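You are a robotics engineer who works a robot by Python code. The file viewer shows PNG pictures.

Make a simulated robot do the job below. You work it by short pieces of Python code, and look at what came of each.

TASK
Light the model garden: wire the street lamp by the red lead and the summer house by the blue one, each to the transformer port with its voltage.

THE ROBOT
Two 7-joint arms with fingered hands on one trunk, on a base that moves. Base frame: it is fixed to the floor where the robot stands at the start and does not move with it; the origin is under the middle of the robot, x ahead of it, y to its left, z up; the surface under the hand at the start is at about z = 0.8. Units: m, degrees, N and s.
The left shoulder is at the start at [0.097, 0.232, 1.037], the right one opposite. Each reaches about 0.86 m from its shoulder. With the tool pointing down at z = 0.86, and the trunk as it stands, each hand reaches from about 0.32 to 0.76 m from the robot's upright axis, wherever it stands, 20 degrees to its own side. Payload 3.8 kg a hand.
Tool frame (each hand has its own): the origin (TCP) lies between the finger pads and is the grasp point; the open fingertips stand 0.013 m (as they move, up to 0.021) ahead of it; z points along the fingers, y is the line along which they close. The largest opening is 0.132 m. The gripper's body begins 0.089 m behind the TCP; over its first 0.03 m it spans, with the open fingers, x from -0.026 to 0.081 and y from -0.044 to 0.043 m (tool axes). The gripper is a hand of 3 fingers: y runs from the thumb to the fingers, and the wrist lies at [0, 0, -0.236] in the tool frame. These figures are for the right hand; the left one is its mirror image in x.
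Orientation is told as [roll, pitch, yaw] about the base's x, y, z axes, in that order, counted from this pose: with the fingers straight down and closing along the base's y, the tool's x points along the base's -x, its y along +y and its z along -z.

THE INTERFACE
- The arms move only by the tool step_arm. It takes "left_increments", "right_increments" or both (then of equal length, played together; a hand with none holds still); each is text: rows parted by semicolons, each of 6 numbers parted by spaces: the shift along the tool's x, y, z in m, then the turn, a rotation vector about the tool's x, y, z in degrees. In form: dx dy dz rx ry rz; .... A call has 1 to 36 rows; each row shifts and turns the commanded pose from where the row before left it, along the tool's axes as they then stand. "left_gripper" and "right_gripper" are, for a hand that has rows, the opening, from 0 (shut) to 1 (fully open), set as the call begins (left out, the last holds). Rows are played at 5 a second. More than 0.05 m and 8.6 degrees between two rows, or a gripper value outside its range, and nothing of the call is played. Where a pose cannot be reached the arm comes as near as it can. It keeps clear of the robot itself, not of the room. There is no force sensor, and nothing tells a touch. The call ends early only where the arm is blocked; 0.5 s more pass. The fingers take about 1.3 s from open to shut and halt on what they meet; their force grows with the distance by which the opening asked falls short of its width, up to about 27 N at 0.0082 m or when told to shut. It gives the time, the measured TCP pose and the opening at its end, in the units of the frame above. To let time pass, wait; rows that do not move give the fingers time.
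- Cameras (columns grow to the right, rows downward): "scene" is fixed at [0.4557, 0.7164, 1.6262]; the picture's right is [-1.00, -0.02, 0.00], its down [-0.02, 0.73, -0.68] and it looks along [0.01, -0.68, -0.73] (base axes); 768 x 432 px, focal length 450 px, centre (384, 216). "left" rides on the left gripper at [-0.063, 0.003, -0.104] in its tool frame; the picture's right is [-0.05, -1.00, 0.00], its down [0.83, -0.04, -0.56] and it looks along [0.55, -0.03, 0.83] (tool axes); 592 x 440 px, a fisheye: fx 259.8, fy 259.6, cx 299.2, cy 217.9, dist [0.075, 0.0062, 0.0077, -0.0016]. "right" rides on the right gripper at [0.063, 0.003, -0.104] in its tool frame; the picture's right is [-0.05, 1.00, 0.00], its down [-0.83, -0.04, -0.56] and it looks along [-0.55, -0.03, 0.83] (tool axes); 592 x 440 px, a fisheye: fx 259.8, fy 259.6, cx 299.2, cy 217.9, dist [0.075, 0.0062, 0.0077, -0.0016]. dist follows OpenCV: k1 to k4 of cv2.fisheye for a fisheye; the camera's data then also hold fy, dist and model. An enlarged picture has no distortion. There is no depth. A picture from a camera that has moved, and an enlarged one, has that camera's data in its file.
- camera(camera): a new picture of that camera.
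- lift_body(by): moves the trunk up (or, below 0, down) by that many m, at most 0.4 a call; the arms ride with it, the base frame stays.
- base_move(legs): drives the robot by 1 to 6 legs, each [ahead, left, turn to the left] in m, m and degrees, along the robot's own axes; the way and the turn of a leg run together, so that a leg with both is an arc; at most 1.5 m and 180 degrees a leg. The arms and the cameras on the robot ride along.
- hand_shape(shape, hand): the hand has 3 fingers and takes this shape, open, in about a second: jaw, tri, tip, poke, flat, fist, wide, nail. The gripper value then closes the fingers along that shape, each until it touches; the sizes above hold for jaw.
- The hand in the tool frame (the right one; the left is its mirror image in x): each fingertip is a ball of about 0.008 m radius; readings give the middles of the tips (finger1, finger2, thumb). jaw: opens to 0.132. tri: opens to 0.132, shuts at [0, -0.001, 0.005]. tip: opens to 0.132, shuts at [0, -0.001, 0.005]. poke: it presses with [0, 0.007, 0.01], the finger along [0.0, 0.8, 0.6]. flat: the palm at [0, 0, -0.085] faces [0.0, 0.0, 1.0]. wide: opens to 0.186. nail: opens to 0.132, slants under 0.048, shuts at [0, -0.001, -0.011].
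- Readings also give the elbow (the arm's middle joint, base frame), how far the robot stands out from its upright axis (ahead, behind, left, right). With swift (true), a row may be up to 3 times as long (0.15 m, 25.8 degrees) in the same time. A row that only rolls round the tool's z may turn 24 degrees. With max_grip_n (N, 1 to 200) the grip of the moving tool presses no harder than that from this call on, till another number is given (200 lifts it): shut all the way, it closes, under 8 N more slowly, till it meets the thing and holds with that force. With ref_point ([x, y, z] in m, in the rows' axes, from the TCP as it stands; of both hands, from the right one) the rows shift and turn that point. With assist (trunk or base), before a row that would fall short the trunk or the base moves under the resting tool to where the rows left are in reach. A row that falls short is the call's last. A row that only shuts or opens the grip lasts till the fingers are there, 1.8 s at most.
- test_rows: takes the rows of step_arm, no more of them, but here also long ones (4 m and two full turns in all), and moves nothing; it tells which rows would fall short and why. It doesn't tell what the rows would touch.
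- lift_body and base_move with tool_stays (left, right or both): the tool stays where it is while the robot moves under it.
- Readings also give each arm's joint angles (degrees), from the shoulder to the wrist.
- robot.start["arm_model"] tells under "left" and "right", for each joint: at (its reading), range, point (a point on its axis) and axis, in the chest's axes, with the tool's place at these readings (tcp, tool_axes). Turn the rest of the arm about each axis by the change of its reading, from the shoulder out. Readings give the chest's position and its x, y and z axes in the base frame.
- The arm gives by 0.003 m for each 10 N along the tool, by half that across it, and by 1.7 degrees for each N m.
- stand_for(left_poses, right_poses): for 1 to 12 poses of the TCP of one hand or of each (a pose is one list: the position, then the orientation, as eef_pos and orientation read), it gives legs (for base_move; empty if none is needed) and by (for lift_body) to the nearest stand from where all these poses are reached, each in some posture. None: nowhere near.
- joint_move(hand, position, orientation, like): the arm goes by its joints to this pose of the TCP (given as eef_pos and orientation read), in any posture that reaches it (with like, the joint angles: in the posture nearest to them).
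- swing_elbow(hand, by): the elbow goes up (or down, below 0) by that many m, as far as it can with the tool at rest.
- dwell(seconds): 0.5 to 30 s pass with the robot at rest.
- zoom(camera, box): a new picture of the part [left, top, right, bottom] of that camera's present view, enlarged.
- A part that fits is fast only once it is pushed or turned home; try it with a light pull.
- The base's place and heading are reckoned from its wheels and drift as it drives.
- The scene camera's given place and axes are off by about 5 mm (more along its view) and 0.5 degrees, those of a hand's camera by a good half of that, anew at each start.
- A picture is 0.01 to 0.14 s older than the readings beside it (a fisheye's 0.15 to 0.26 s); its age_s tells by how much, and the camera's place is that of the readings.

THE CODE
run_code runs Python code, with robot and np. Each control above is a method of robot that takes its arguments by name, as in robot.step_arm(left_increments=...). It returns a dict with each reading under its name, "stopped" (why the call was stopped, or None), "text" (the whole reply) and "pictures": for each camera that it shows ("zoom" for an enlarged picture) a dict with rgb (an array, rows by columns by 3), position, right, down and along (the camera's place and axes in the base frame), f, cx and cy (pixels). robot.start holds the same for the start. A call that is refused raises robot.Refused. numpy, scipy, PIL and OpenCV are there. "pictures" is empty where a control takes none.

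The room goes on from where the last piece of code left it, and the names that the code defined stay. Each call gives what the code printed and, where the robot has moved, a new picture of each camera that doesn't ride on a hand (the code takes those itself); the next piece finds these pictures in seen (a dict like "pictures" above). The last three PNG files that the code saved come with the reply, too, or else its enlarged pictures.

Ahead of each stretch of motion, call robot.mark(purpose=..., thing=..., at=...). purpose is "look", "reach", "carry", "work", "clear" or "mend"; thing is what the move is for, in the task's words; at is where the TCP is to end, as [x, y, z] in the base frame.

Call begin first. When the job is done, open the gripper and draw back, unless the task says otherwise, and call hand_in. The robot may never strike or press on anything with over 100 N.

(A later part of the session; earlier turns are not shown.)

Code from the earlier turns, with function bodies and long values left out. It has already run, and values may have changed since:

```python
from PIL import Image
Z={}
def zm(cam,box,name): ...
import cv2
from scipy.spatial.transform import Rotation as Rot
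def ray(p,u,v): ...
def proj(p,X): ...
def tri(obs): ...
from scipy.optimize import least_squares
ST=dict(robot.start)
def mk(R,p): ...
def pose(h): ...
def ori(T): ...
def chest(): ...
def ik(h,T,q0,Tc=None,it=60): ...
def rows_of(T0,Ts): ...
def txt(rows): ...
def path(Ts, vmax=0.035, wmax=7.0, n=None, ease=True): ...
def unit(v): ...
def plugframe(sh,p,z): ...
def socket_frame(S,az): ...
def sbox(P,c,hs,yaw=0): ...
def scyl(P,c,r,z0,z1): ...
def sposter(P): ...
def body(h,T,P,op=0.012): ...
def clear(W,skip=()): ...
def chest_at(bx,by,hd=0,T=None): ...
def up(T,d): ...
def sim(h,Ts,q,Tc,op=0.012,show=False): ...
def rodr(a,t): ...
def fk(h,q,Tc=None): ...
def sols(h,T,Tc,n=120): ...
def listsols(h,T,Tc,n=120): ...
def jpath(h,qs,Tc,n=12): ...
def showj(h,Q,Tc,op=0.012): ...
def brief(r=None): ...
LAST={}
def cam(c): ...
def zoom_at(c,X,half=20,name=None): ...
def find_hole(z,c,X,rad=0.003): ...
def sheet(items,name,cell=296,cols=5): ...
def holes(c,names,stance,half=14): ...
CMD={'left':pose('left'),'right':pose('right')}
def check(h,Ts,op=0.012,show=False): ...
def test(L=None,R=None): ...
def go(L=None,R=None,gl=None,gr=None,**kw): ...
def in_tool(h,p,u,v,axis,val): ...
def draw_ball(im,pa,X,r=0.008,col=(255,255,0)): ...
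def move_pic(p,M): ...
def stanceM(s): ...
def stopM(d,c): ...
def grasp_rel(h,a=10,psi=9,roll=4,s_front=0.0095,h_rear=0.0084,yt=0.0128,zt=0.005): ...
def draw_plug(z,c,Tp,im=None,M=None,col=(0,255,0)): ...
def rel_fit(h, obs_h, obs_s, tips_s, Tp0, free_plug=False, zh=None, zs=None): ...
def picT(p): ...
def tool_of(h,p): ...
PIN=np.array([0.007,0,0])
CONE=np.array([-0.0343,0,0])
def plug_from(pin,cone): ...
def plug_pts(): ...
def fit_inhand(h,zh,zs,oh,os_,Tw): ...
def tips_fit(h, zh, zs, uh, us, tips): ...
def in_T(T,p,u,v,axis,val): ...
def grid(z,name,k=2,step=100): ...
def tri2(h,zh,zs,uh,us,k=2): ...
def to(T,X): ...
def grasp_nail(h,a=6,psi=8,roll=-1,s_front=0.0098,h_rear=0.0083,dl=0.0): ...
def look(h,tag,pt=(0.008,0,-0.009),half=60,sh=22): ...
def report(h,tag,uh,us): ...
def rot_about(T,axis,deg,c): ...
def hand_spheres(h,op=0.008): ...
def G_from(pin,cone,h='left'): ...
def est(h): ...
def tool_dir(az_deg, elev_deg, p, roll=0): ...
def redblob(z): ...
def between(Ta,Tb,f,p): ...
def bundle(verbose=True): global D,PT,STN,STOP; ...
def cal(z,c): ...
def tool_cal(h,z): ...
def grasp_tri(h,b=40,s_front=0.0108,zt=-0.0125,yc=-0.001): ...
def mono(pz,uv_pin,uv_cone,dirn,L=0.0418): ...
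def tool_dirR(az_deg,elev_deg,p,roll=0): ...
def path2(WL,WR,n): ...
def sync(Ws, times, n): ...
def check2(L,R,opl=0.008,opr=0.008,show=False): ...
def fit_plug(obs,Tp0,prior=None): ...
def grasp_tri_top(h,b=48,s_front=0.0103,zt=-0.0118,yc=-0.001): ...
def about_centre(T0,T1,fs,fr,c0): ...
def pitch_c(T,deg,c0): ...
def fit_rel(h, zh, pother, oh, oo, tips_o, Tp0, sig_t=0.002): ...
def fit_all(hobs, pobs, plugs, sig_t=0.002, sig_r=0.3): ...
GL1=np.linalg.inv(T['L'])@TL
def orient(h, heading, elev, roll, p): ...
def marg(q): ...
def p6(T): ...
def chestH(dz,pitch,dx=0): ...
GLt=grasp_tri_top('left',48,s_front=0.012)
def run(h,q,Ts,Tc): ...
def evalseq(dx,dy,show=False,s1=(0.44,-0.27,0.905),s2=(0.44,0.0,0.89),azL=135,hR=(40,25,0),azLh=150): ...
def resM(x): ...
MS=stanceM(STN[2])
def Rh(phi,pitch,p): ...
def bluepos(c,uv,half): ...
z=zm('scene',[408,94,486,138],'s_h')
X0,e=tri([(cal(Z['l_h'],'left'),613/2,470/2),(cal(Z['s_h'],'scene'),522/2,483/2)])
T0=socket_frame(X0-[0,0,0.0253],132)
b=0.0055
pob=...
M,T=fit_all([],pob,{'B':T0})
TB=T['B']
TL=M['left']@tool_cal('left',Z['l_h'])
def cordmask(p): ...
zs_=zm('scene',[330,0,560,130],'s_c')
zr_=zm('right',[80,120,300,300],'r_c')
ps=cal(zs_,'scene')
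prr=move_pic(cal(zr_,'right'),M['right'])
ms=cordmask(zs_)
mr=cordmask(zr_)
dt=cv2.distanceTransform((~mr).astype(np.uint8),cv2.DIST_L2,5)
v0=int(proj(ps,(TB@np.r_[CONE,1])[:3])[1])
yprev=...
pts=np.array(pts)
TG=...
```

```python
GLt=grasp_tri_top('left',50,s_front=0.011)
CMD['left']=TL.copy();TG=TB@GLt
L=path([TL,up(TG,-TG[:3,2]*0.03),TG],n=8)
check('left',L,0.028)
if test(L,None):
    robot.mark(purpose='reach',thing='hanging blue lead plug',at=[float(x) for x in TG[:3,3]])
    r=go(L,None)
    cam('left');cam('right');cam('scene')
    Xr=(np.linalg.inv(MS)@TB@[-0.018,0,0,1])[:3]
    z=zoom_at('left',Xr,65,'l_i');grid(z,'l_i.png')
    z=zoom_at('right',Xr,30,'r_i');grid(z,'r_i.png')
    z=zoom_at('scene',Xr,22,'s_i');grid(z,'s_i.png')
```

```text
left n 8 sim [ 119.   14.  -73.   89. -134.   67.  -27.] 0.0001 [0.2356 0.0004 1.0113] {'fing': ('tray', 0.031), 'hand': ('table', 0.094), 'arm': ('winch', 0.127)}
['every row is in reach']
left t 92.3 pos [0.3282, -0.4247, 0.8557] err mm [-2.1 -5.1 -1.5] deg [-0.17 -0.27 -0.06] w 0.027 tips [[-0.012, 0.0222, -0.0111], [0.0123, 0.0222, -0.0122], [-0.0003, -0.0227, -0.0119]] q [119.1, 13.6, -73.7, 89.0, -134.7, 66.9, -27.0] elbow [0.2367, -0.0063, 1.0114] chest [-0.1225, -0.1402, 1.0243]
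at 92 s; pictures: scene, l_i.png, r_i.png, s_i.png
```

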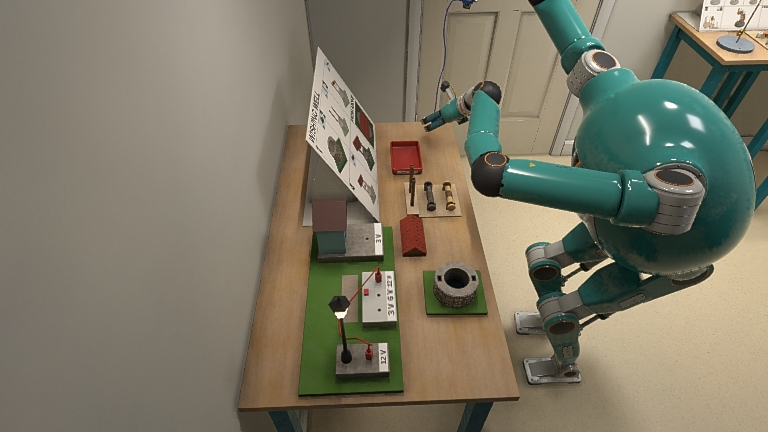

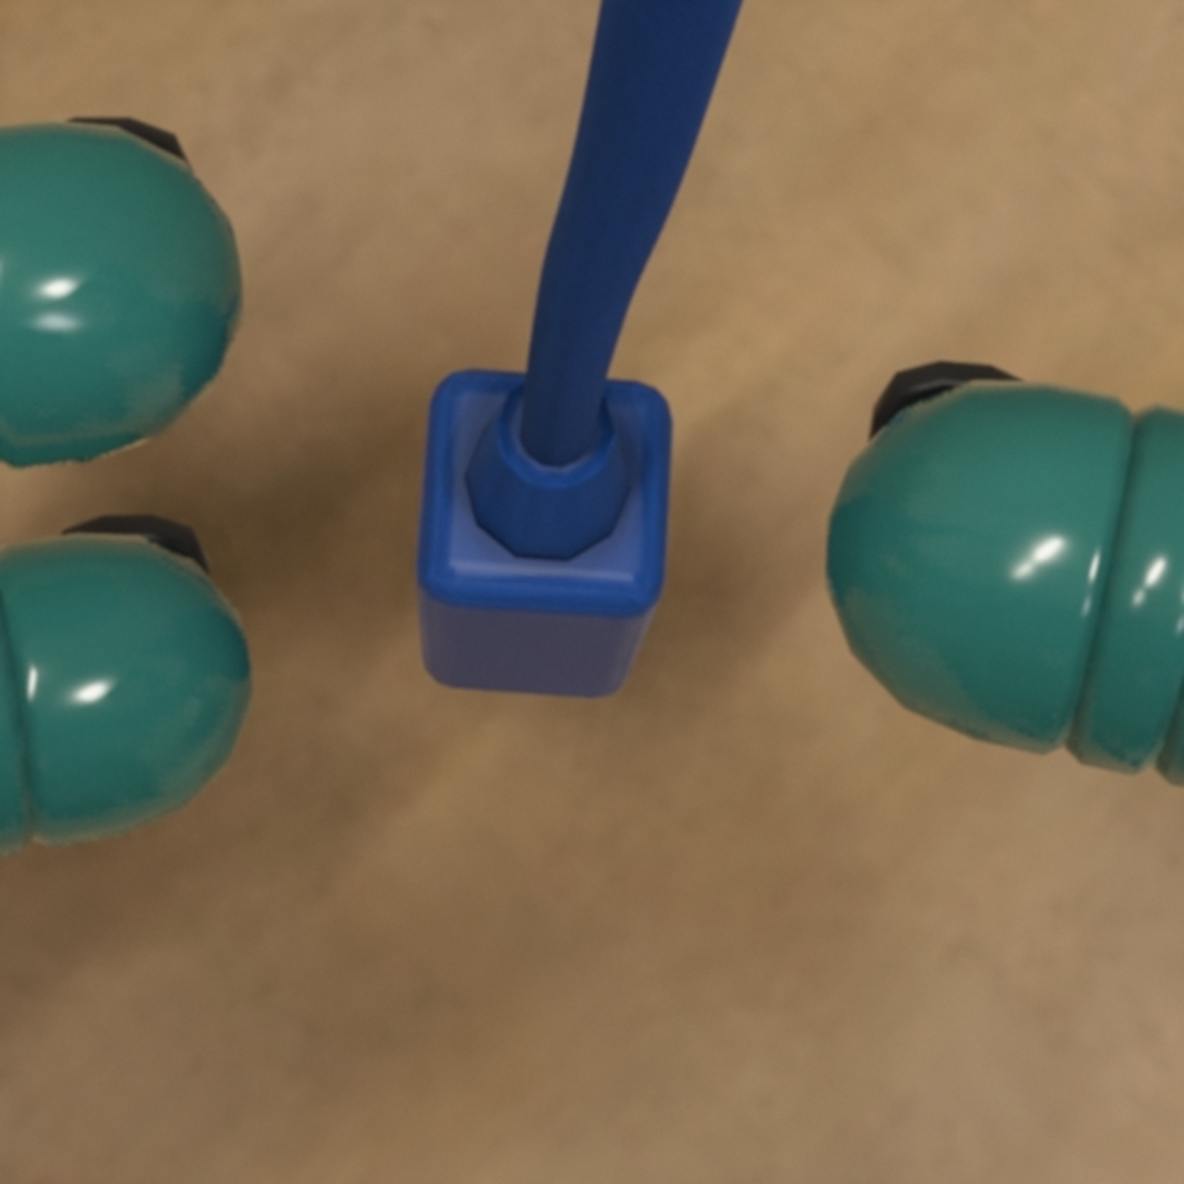

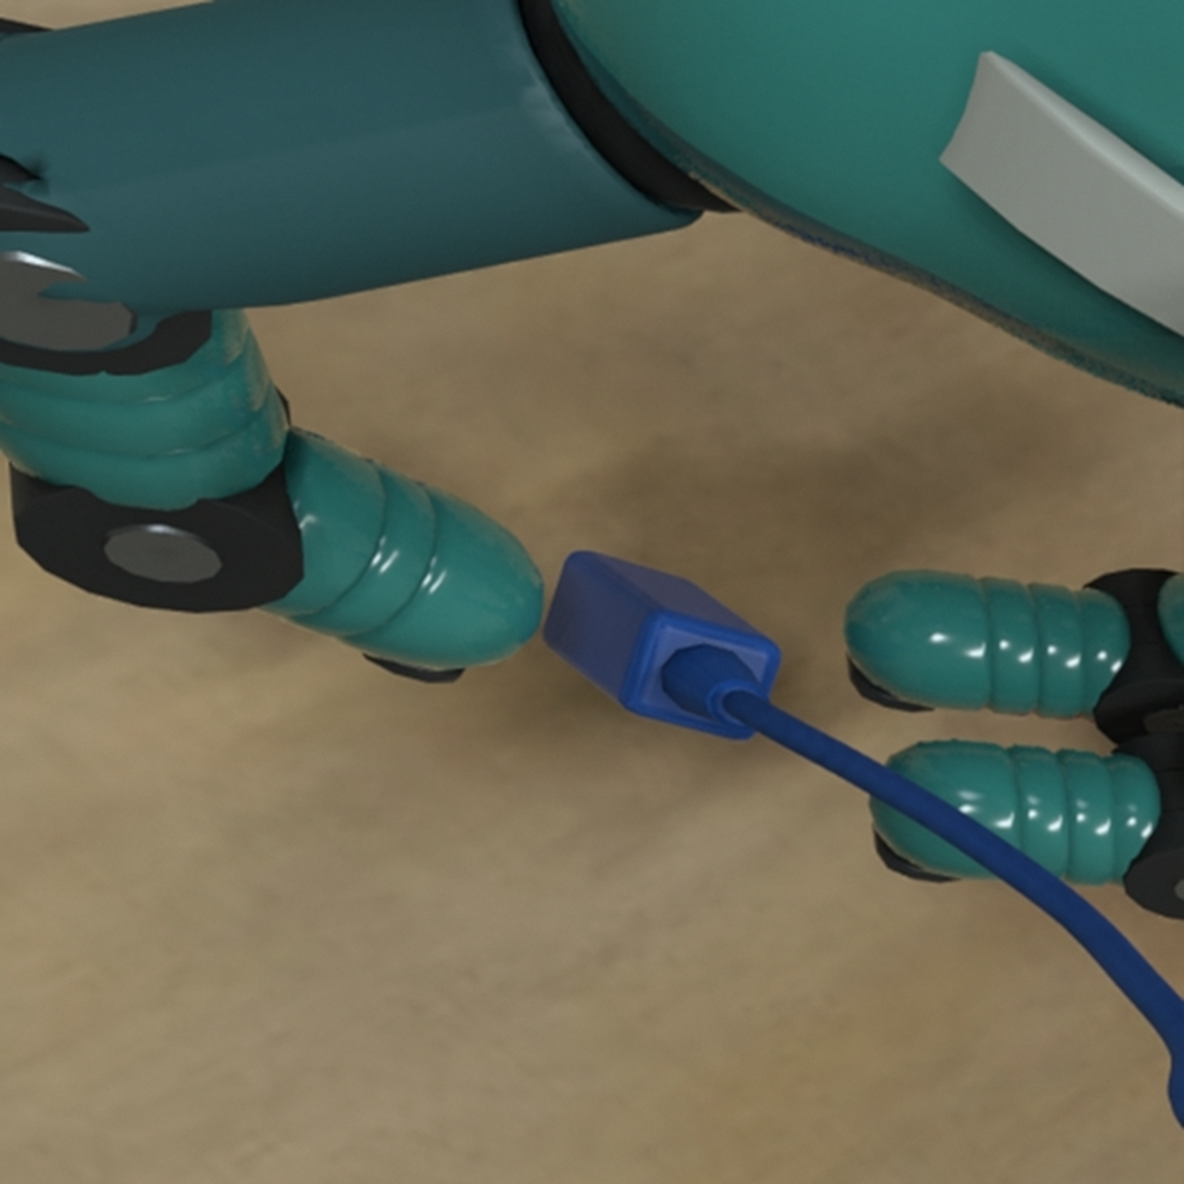

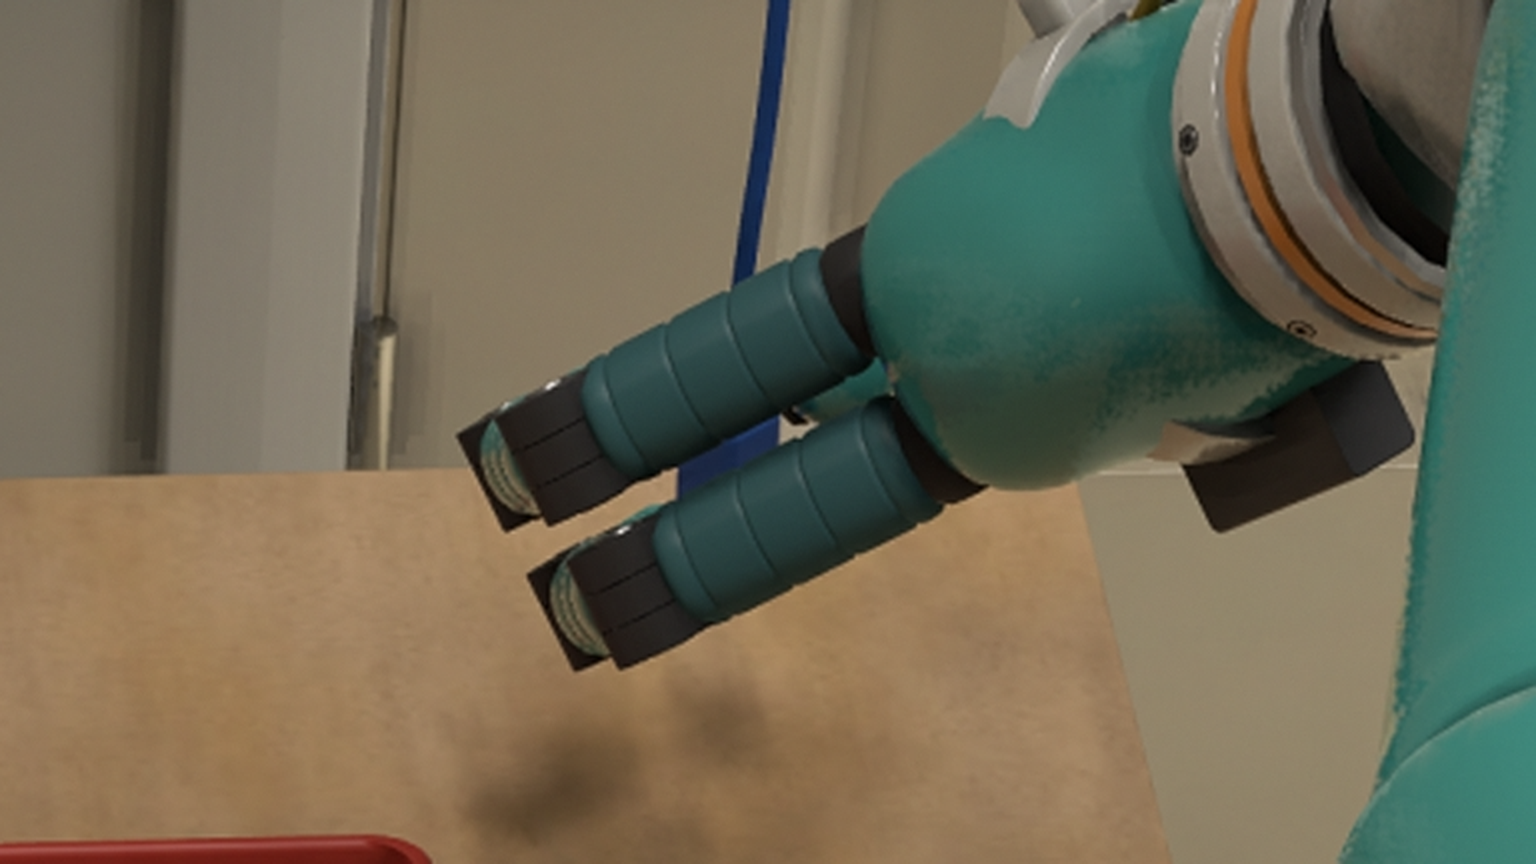

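```python
def tool_pt(p,uv,T,axis,val):
    o,d=ray(p,uv[0]/2,uv[1]/2);Ti=np.linalg.inv(T);o=(Ti@np.r_[o,1])[:3];d=Ti[:3,:3]@d;return o+d*(val-o[axis])/d[axis]
ps0=move_pic(cal(Z['s_h'],'scene'),M['scene']);ps1=move_pic(cal(Z['s_i'],'scene'),M['scene'])
K=[(tool_pt(ps0,a,TL,1,0.05),b_) for a,b_ in(((682,300),(456,435)),((753,452),(527,576)),((730,405),(505,532)),((801,558),(576,671)))]
for k in K: print(k[0].round(4))
pl=cal(Z['l_i'],'left');T0=tool_cal('left',Z['l_i'])
ol_=[(CONE,558,428,2),([-0.0253,0,0],546,490,2),([-0.0003,0,-0.0057],523,692,2),([-0.0247,b,-b],428,590,4),([-0.0247,-b,-b],655,603,4),([-0.0247,b,b],440,380,4),([-0.0247,-b,b],662,394,4)]
def res(x):
    Mh=stopM(x[:6],T0[:3,3]);Tp=stopM(x[6:],TB[:3,3])@TB;p=move_pic(pl,Mh);r=[]
    for X,u,v,sg in ol_: r+=list((proj(p,(Tp@np.r_[X,1])[:3])-[u/2,v/2])/sg)
    for X,uv in K: r+=list((proj(ps1,(Mh@T0@np.r_[X,1])[:3])-np.array(uv)/2)/1.5)
    return np.r_[r,x[:3]/0.003,x[3:6]/np.radians(0.3),x[6:9]/0.0004,x[9:]/np.radians(1.5)]
s=least_squares(res,np.zeros(12),x_scale=([0.001]*3+[0.01]*3)*2);print(s.fun.round(1),s.x.round(4))
TL2=stopM(s.x[:6],T0[:3,3])@T0;TB2=stopM(s.x[6:],TB[:3,3])@TB
G=np.linalg.inv(TB2)@TL2;print(G.round(4));print(GLt.round(4))
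for X in ST['left_fingertips']: print((G@np.r_[X,1])[:3].round(4))
TG=TB2@GLt;print('correction mm',((TG[:3,3]-TL2[:3,3])*1000).round(1),Rot.from_matrix(TG[:3,:3]@TL2[:3,:3].T).as_rotvec(degrees=True).round(1))
```

```text
[-0.0184  0.05   -0.0153]
[ 0.0043  0.05   -0.0155]
[-0.0028  0.05   -0.0153]
[ 0.0202  0.05   -0.0153]
[-0.4  0.7  0.5 -1.   0.7  1.7 -0.2  0.7  0.4  0.5 -0.1 -0.7  0.4 -0.9  1.   0.5  0.8 -0.4  0.6  0.   0.4  0.2 -1.   0.2  1.   0.1  0.8 -1.2  2.8 -0.3 -0.
  0.1  0.3 -0.7] [-0.0029  0.0005  0.0029  0.0008  0.0042 -0.0064  0.0011 -0.0001 -0.      0.0026  0.0074 -0.0174]
[[ 0.7708 -0.0007  0.637  -0.0142]
 [-0.0064  0.9999  0.0088  0.0007]
 [-0.637  -0.0109  0.7708  0.0082]
 [ 0.      0.      0.      1.    ]]
[[ 0.766   0.      0.6428 -0.0126]
 [ 0.      1.      0.      0.001 ]
 [-0.6428  0.      0.766   0.009 ]
 [ 0.      0.      0.      1.    ]]
[-0.0305  0.0229  0.0071]
[-0.0125  0.0227 -0.0092]
[-0.022  -0.0221 -0.0005]
correction mm [ 0.7 -0.3 -1.6] [ 0.3  0.4 -0.6]
at 92 s; pictures: none, as the robot has not moved
```

```python
CMD['left']=TL2.copy()
TG=mk(TL2[:3,:3],TL2[:3,3]+np.array([0.0005,-0.0003,-0.0013]))
robot.mark(purpose='reach',thing='hanging blue lead plug',at=[float(x) for x in TG[:3,3]])
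r=go([TG]*6,None,gl=0,max_grip_n=6)
cam('left');cam('right');cam('scene')
z=zoom_at('left',Xr,55,'l_j');grid(z,'l_j.png')
z=zoom_at('right',Xr,30,'r_j');grid(z,'r_j.png')
z=zoom_at('scene',Xr,22,'s_j');grid(z,'s_j.png')
```

```text
left t 94.0 pos [0.3287, -0.4249, 0.8541] err mm [-2.4 -5.  -3.3] deg [-0.12 -0.29  0.25] w 0.0072 tips [[-0.0125, 0.0102, -0.0106], [0.012, 0.0097, -0.0107], [-0.0002, -0.0135, -0.0124]] q [118.9, 13.4, -73.8, 88.9, -134.9, 66.8, -26.9] elbow [0.2321, -0.0058, 1.0089] chest [-0.1225, -0.1403, 1.0243]
at 94 s; pictures: scene, l_j.png, r_j.png, s_j.png
```

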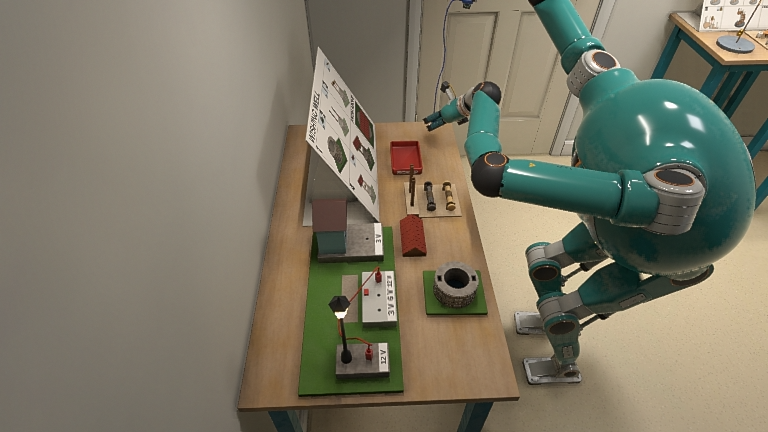

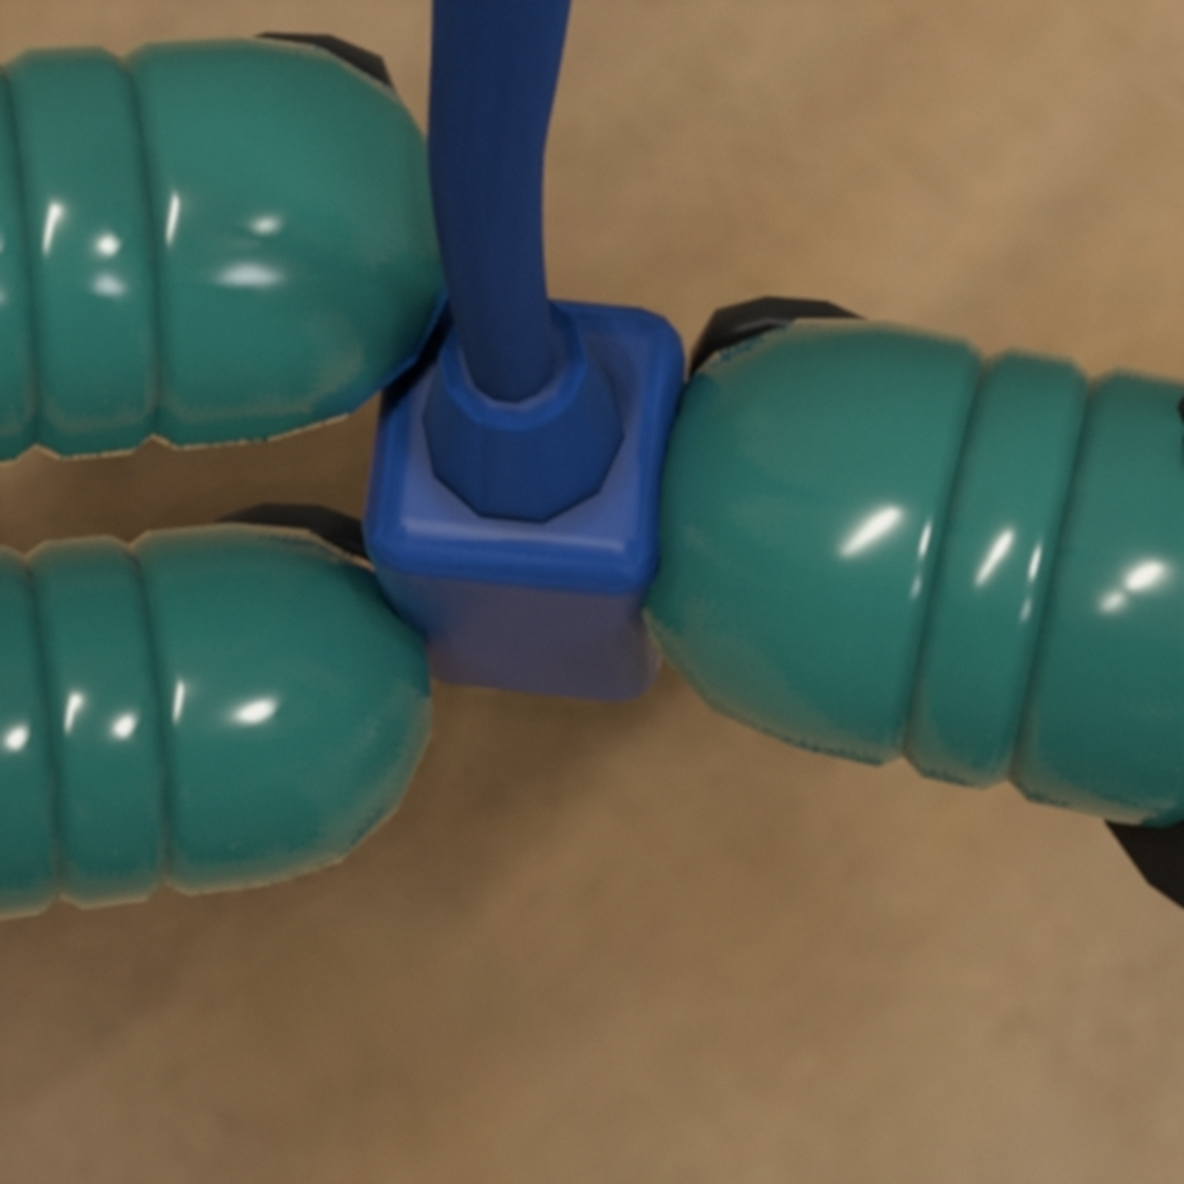

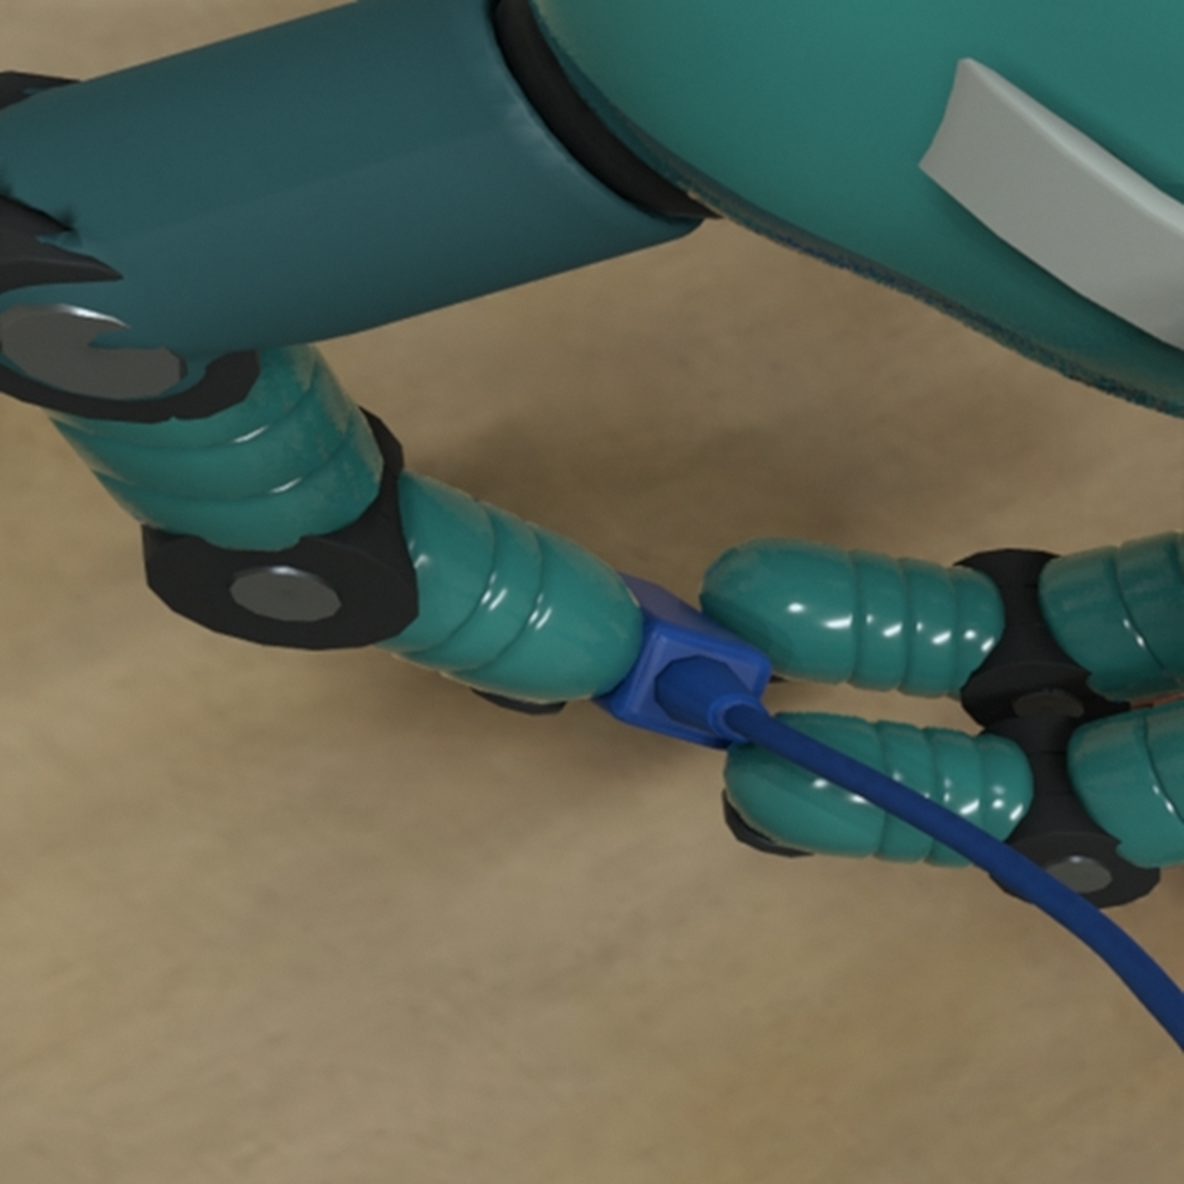

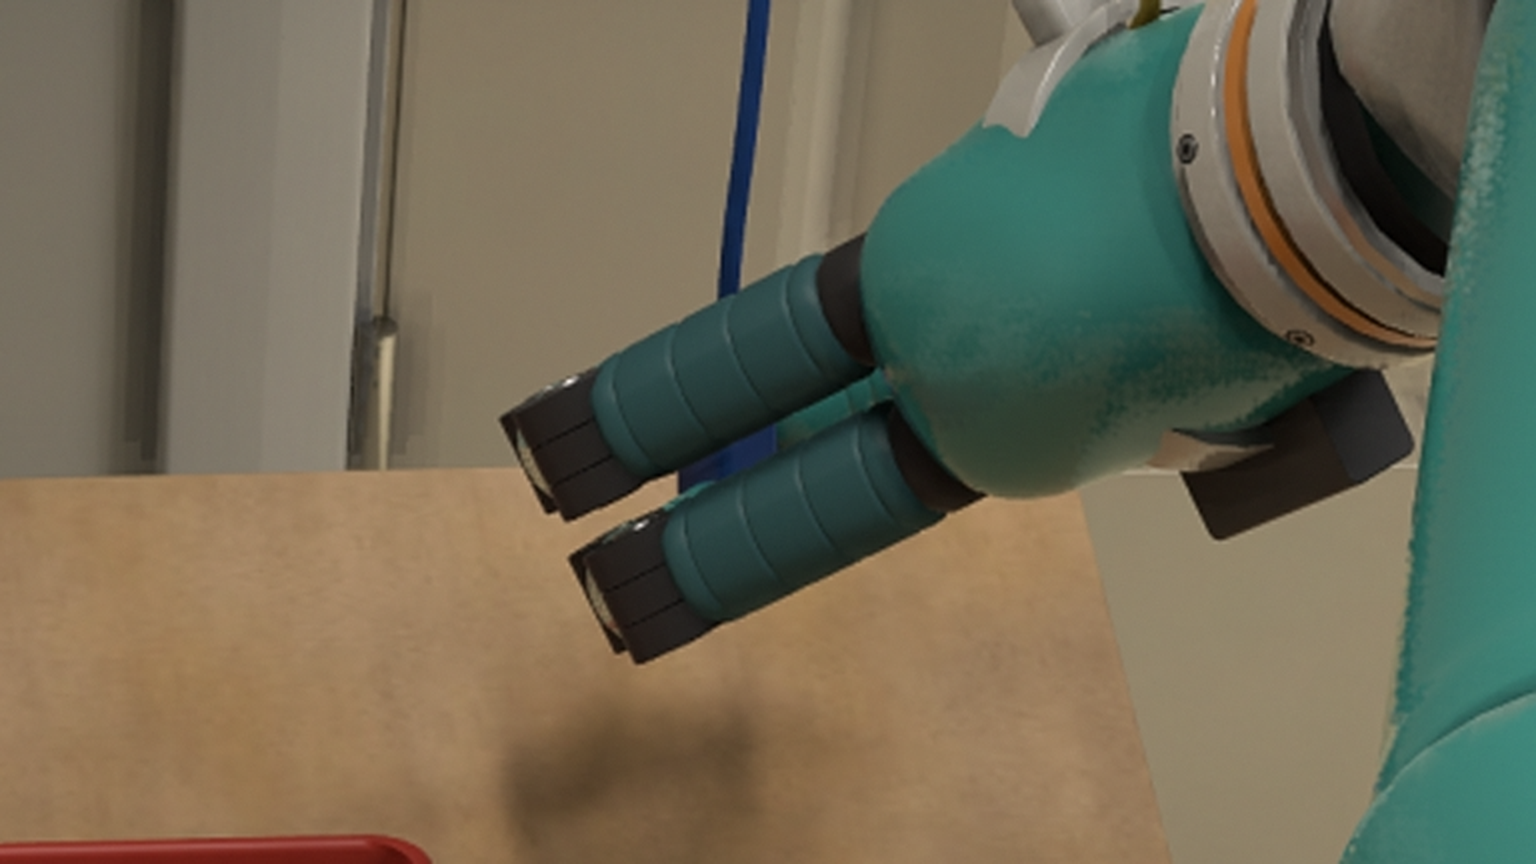

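```python
pl=cal(Z['l_j'],'left');T0=tool_cal('left',Z['l_j'])
ob=[(pl,CONE,514,362,2),(pl,[-0.0253,0,0],524,443,2),(pl,[-0.0003,0,-0.0057],535,693,2),(pl,[-0.0247,b,-b],375,560,4),(pl,[-0.0247,-b,-b],648,583,4),(pl,[-0.0247,-b,b],674,323,4)]
Tp0=T0@np.linalg.inv(GLt)
Tq=fit_plug(ob,Tp0,lambda T:[((T[:3,3]-Tp0[:3,3])@Tp0[:3,0])/0.0005])
GL2=np.linalg.inv(Tq)@T0;print(GL2.round(4))
for X in ST['left_fingertips']: print((GL2@np.r_[X,1])[:3].round(4))
cl=CMD['left'];cr=CMD['right']=est('right')
coneL=(np.linalg.inv(GL2)@np.r_[CONE,1])[:3];coneR=np.array([-0.0227,-0.001,-0.0065])
def atc(Rm,cone,p): return mk(Rm,np.array(p)-Rm@cone)
print((cl@np.r_[coneL,1])[:3],(cr@np.r_[coneR,1])[:3])
Re=tool_dir(25,38,[0,0,0]);RL=lambda h,e:tool_dir(h,e,[0,0,0])[:3,:3]
WL=[cl,atc(RL(-52,39),coneL,[0.345,-0.305,0.965]),atc(RL(-55,44),coneL,[0.385,-0.075,1.085]),atc(RL(-46,48),coneL,[0.42,0.04,1.178]),atc(RL(-40,50),coneL,[0.432,0.04,1.195])]
WR=[cr,atc(between(cr,Re,0.15,[0,0,0])[:3,:3],coneR,[0.315,-0.415,1.205]),atc(between(cr,Re,0.5,[0,0,0])[:3,:3],coneR,[0.37,-0.335,1.125]),atc(between(cr,Re,0.85,[0,0,0])[:3,:3],coneR,[0.425,-0.14,1.0]),atc(Re[:3,:3],coneR,[0.455,0.02,0.912])]
L,R=sync([WL,WR],[0,0.9,2,3,3.9],26)
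Tc=MS@chest()
check2(L,R,0.008,0.01,True)
print([round(float(np.linalg.norm((a@np.r_[coneL,1]-b_@np.r_[coneR,1]))),3) for a,b_ in zip(L,R)])
test(L,R)
```

```text
res [-0.1  1.1  0.1 -1.9 -0.   0.6 -0.4  0.2  0.3  0.4  0.1 -0.3  0.2]
[[ 0.7667 -0.0868  0.6361 -0.0129]
 [ 0.0215  0.9937  0.1096  0.0023]
 [-0.6417 -0.0704  0.7637  0.0075]
 [ 0.      0.      0.      1.    ]]
[-0.0302  0.011   0.0067]
[-0.0114  0.0111 -0.009 ]
[-0.0198 -0.0124 -0.0009]
[ 0.3268 -0.4154  0.8792] [ 0.2972 -0.4157  1.209 ]
[ 0.332 -0.417  0.86 ] [ 119.   15.  -73.   90. -134.   67.  -28.] [ 0.277 -0.406  1.204] [130. 102. -54.  89. 147. -89. -42.] 0.181 0.348
[ 0.333 -0.411  0.866] [ 119.   16.  -73.   91. -133.   67.  -29.] [ 0.278 -0.407  1.204] [130. 102. -54.  89. 146. -89. -42.] 0.178 0.342
[ 0.335 -0.4    0.877] [ 119.   19.  -72.   94. -132.   66.  -29.] [ 0.279 -0.408  1.204] [131. 101. -54.  89. 145. -89. -43.] 0.174 0.332
[ 0.338 -0.384  0.892] [ 119.   23.  -71.   97. -131.   66.  -31.] [ 0.282 -0.409  1.205] [131. 101. -53.  88. 144. -90. -43.] 0.17 0.319
[ 0.341 -0.364  0.908] [ 119.   27.  -69.  101. -129.   66.  -32.] [ 0.285 -0.409  1.204] [131. 100. -53.  88. 143. -90. -44.] 0.168 0.304
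[ 0.345 -0.34   0.925] [ 119.   32.  -68.  105. -127.   65.  -35.] [ 0.289 -0.408  1.201] [131. 100. -53.  89. 141. -89. -45.] 0.168 0.289
[ 0.35  -0.312  0.943] [ 119.   38.  -66.  109. -123.   64.  -38.] [ 0.295 -0.406  1.196] [131. 100. -54.  89. 140. -89. -46.] 0.171 0.276
[ 0.355 -0.28   0.961] [ 119.   43.  -63.  111. -118.   63.  -42.] [ 0.302 -0.402  1.189] [131. 100. -54.  91. 137. -87. -48.] 0.174 0.264
[ 0.36  -0.243  0.98 ] [ 119.   50.  -61.  113. -111.   63.  -47.] [ 0.31  -0.396  1.179] [130. 100. -54.  94. 135. -85. -50.] 0.182 0.256
[ 0.366 -0.204  0.999] [ 119.   56.  -59.  114. -104.   63.  -53.] [ 0.319 -0.387  1.166] [129.  99. -54.  96. 132. -82. -51.] 0.192 0.253
[ 0.373 -0.165  1.018] [119.  62. -56. 113. -96.  64. -60.] [ 0.329 -0.375  1.151] [129.  99. -55. 100. 129. -79. -51.] 0.206 0.253
[ 0.38  -0.126  1.038] [119.  67. -53. 111. -89.  65. -67.] [ 0.339 -0.358  1.134] [128.  97. -56. 103. 124. -75. -51.] 0.212 0.255
[ 0.386 -0.09   1.057] [119.  72. -51. 108. -82.  68. -75.] [ 0.35  -0.337  1.115] [127.  95. -57. 107. 119. -71. -49.] 0.213 0.256
[ 0.393 -0.057  1.077] [119.  74. -49. 105. -78.  71. -79.] [ 0.362 -0.311  1.093] [126.  92. -59. 111. 112. -67. -45.] 0.209 0.256
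[ 0.4   -0.029  1.096] [121.  76. -49. 101. -76.  74. -82.] [ 0.373 -0.28   1.071] [126.  88. -61. 114. 104. -64. -40.] 0.201 0.253
[ 0.407 -0.006  1.115] [123.  77. -48.  97. -74.  78. -84.] [ 0.384 -0.246  1.047] [126.  82. -64. 116.  94. -62. -34.] 0.188 0.25
[0.413 0.013 1.131] [125.  77. -48.  93. -74.  81. -86.] [ 0.395 -0.21   1.023] [127.  76. -67. 118.  84. -62. -28.] 0.178 0.248
[0.419 0.027 1.145] [127.  77. -49.  89. -74.  84. -87.] [ 0.405 -0.174  1.   ] [127.  69. -70. 117.  74. -62. -22.] 0.173 0.248
[0.423 0.037 1.156] [129.  76. -49.  86. -75.  86. -87.] [ 0.414 -0.139  0.978] [127.  61. -73. 115.  66. -64. -18.] 0.175 0.25
[0.427 0.043 1.164] [130.  76. -49.  84. -75.  88. -87.] [ 0.422 -0.106  0.959] [127.  55. -75. 112.  60. -65. -15.] 0.18 0.253
[0.43  0.045 1.168] [131.  75. -50.  83. -76.  89. -87.] [ 0.429 -0.074  0.94 ] [126.  48. -77. 108.  55. -66. -13.] 0.176 0.257
[0.432 0.044 1.171] [132.  74. -50.  82. -77.  90. -85.] [ 0.435 -0.044  0.923] [126.  42. -79. 104.  51. -66. -12.] 0.171 0.263
[0.433 0.042 1.172] [133.  74. -51.  82. -78.  90. -84.] [ 0.44  -0.017  0.909] [126.  37. -81.  99.  48. -66. -11.] 0.166 0.27
[0.434 0.04  1.172] [133.  73. -51.  82. -78.  90. -83.] [0.444 0.001 0.899] [126.  33. -82.  96.  47. -66. -11.] 0.164 0.277
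[0.435 0.038 1.173] [134.  73. -52.  82. -79.  90. -83.] [0.446 0.013 0.893] [126.  30. -83.  93.  46. -66. -11.] 0.164 0.281
[0.435 0.038 1.173] [134.  73. -52.  82. -79.  90. -82.] [0.447 0.017 0.89 ] [126.  30. -83.  92.  45. -66. -11.] 0.164 0.283
min gap between arms 0.164 TCP distance max 0.348
left n 26 sim [134.  73. -52.  82. -79.  90. -82.] 0.0001 [0.1537 0.2873 1.1557] {'fing': ('tray', 0.037), 'hand': ('table', 0.096), 'arm': ('well', 0.122)}
  step max 0.045 1.7
right n 26 sim [126.  30. -83.  92.  45. -66. -11.] 0.0001 [ 0.2451 -0.3572  1.0665] {'fing': ('posts', 0.032), 'hand': ('posts', 0.045), 'arm': ('posts', 0.134)}
  step max 0.044 3.9
[0.329, 0.323, 0.314, 0.302, 0.289, 0.277, 0.266, 0.258, 0.254, 0.253, 0.256, 0.26, 0.263, 0.263, 0.26, 0.257, 0.254, 0.253, 0.253, 0.256, 0.259, 0.264, 0.271, 0.278, 0.283, 0.285]
['every row is in reach']
at 94 s; pictures: scene
```

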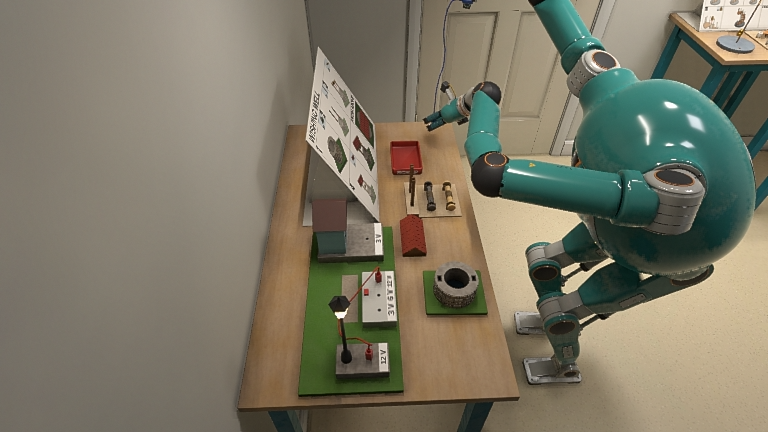

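```python
robot.mark(purpose='carry',thing='blue lead to the summer house',at=[float(x) for x in R[-1][:3,3]])
r=go(L,R)
cam('left');cam('right');cam('scene')
Image.fromarray(LAST['left']['rgb']).save('l.png');Image.fromarray(LAST['right']['rgb']).save('r.png')
z=zoom_at('scene',[0.45,0.03,1.04],110,'s_ov')
```

```text
left t 99.9 pos [0.4276, 0.0333, 1.1712] err mm [-7.2 -4.3 -1.3] deg [-0.04 -0.75 -0.01] w 0.0058 tips [[-0.0125, 0.0102, -0.0106], [0.012, 0.0097, -0.0107], [-0.0002, -0.0135, -0.0124]] q [132.1, 73.8, -50.5, 85.1, -79.3, 89.5, -80.7] elbow [0.1519, 0.2923, 1.1546] chest [-0.1233, -0.1422, 1.0282]
right t 99.9 pos [0.4409, 0.0121, 0.891] err mm [-5.7 -5.1  0.9] deg [-0.24  0.22 -0.46] w 0.0078 tips [[0.013, 0.0117, -0.011], [-0.0115, 0.0113, -0.011], [-0.0001, -0.014, -0.0119]] q [124.5, 29.7, -81.6, 93.8, 44.3, -67.6, -10.7] elbow [0.2462, -0.3642, 1.0646] chest [-0.1233, -0.1422, 1.0282]
at 100 s; pictures: scene, l.png, r.png, s_ov.png
```

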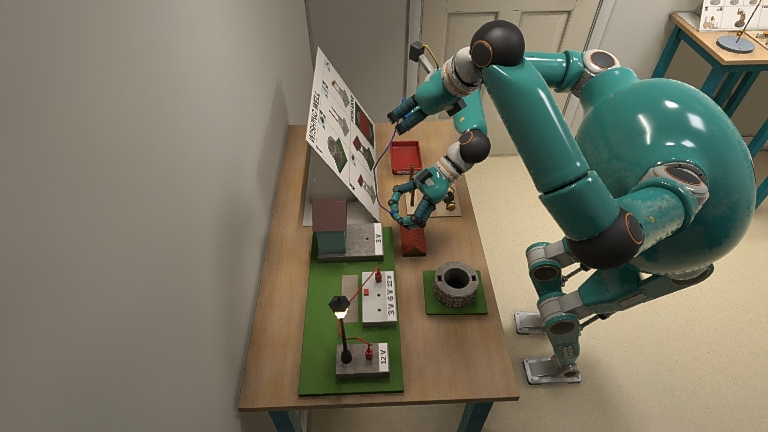

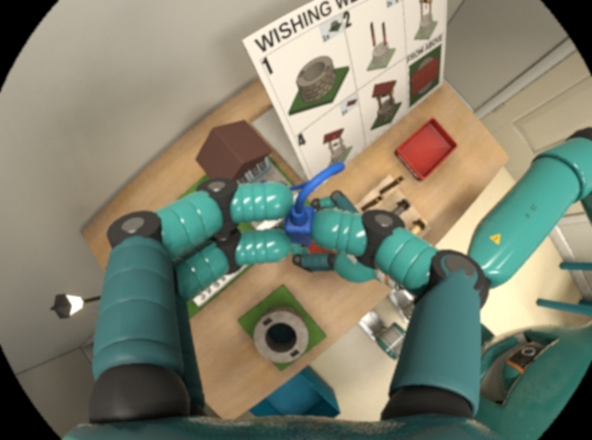

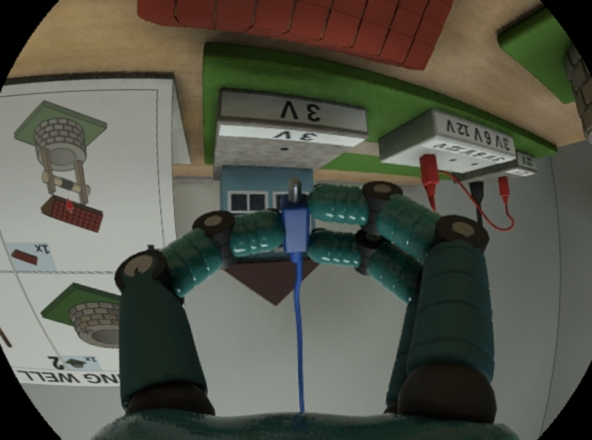

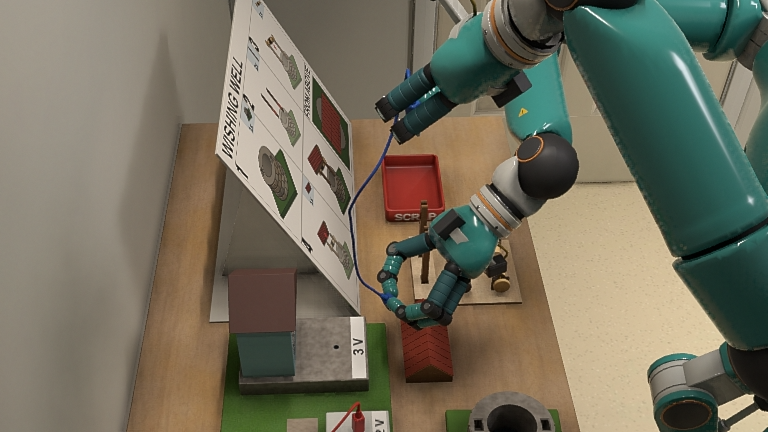

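```python
cl=CMD['left'];cr=CMD['right']
GRt=grasp_tri('right',42,s_front=0.0122)
TE=socket_frame([0.44,0.012,0.88],205)@GRt;SO=up(TE,-TE[:3,2]*0.04+np.array([-0.018,-0.008,0]))
print(TE[:3,3],SO[:3,3])
R=[cr,cr,cr]+path([cr,between(cr,SO,0.5,cr[:3,3]+[-0.028,-0.013,0.012]),SO],n=6)
L=[up(cl,d_) for d_ in(0.003,0.007,0.011,0.014,0.015,0.015,0.015,0.015,0.015)]
check2(L,R,0.008,0.028)
if test(L,R):
    robot.mark(purpose='reach',thing='blue lead plug, for a three-finger grip',at=[float(x) for x in SO[:3,3]])
    r=go(L,R,gr=0.215)
    cam('left');cam('right');cam('scene')
    Image.fromarray(LAST['left']['rgb']).save('l.png');Image.fromarray(LAST['right']['rgb']).save('r.png')
    z=zoom_at('scene',[0.45,0.03,1.04],110,'s_ov')
```

```text
[0.4472 0.0164 0.8909] [ 0.4049 -0.0029  0.9207]
min gap between arms 0.145 TCP distance max 0.296
left n 9 sim [135.  72. -51.  79. -79.  92. -83.] 0.0 [0.1551 0.2799 1.1641] {'fing': ('house', 0.232), 'hand': ('house', 0.298), 'arm': ('well', 0.266)}
  step max 0.004 0.0
right n 9 sim [129.  32. -77.  96.  61. -74. -17.] 0.0001 [ 0.2408 -0.368   1.0962] {'fing': ('posts', 0.031), 'hand': ('posts', 0.051), 'arm': ('posts', 0.133)}
  step max 0.012 2.4
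['every row is in reach']
left t 102.2 pos [0.4268, 0.0328, 1.1843] err mm [-8.  -4.8 -3.2] deg [-0.04 -0.75 -0.01] w 0.0063 tips [[-0.0125, 0.0102, -0.0106], [0.012, 0.0097, -0.0107], [-0.0002, -0.0135, -0.0124]] q [134.9, 72.3, -50.4, 81.8, -79.5, 91.9, -81.5] elbow [0.1538, 0.285, 1.1599] chest [-0.1223, -0.1417, 1.0224]
right t 102.2 pos [0.3994, -0.0082, 0.921] err mm [-5.5 -5.3  0.3] deg [ 0.2   0.09 -0.1 ] w 0.0277 tips [[0.0115, 0.0229, -0.0097], [-0.0122, 0.0229, -0.0093], [-0.0005, -0.0243, -0.0116]] q [130.3, 33.5, -77.8, 97.8, 61.6, -73.9, -15.9] elbow [0.2404, -0.3746, 1.0995] chest [-0.1223, -0.1417, 1.0224]
at 102 s; pictures: scene, l.png, r.png, s_ov.png
```

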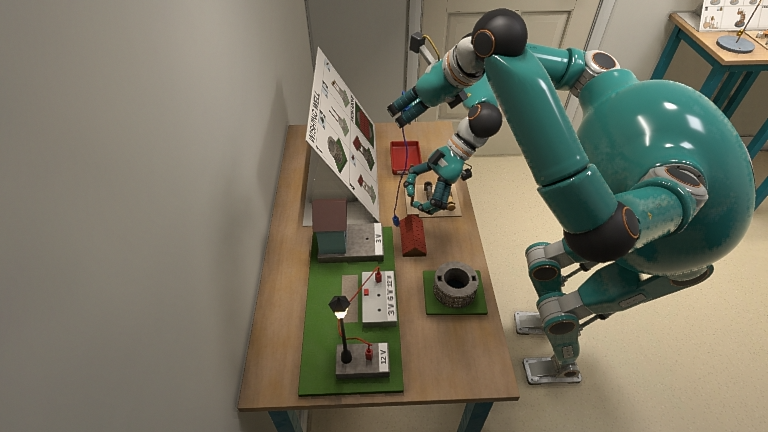

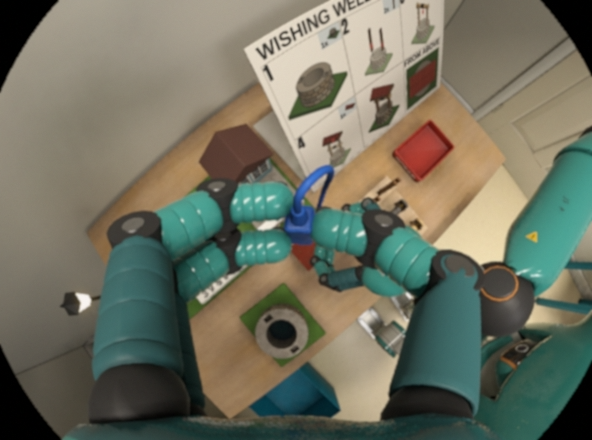

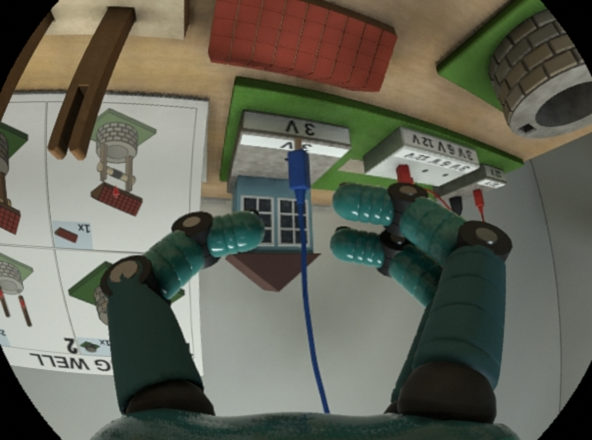

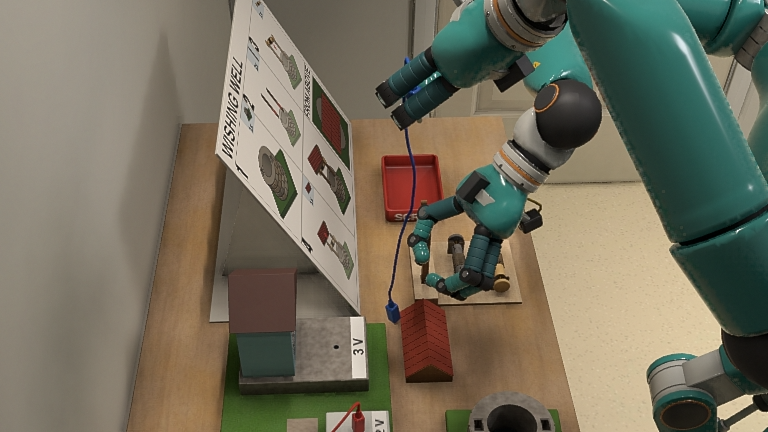

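```python
cam('right');cam('scene')
z=zm('right',[260,130,340,210],'r_k');grid(z,'r_k.png')
z=zm('scene',[366,188,444,232],'s_k');grid(z,'s_k.png')
```

```text
at 102 s; pictures: r_k.png, s_k.png
```

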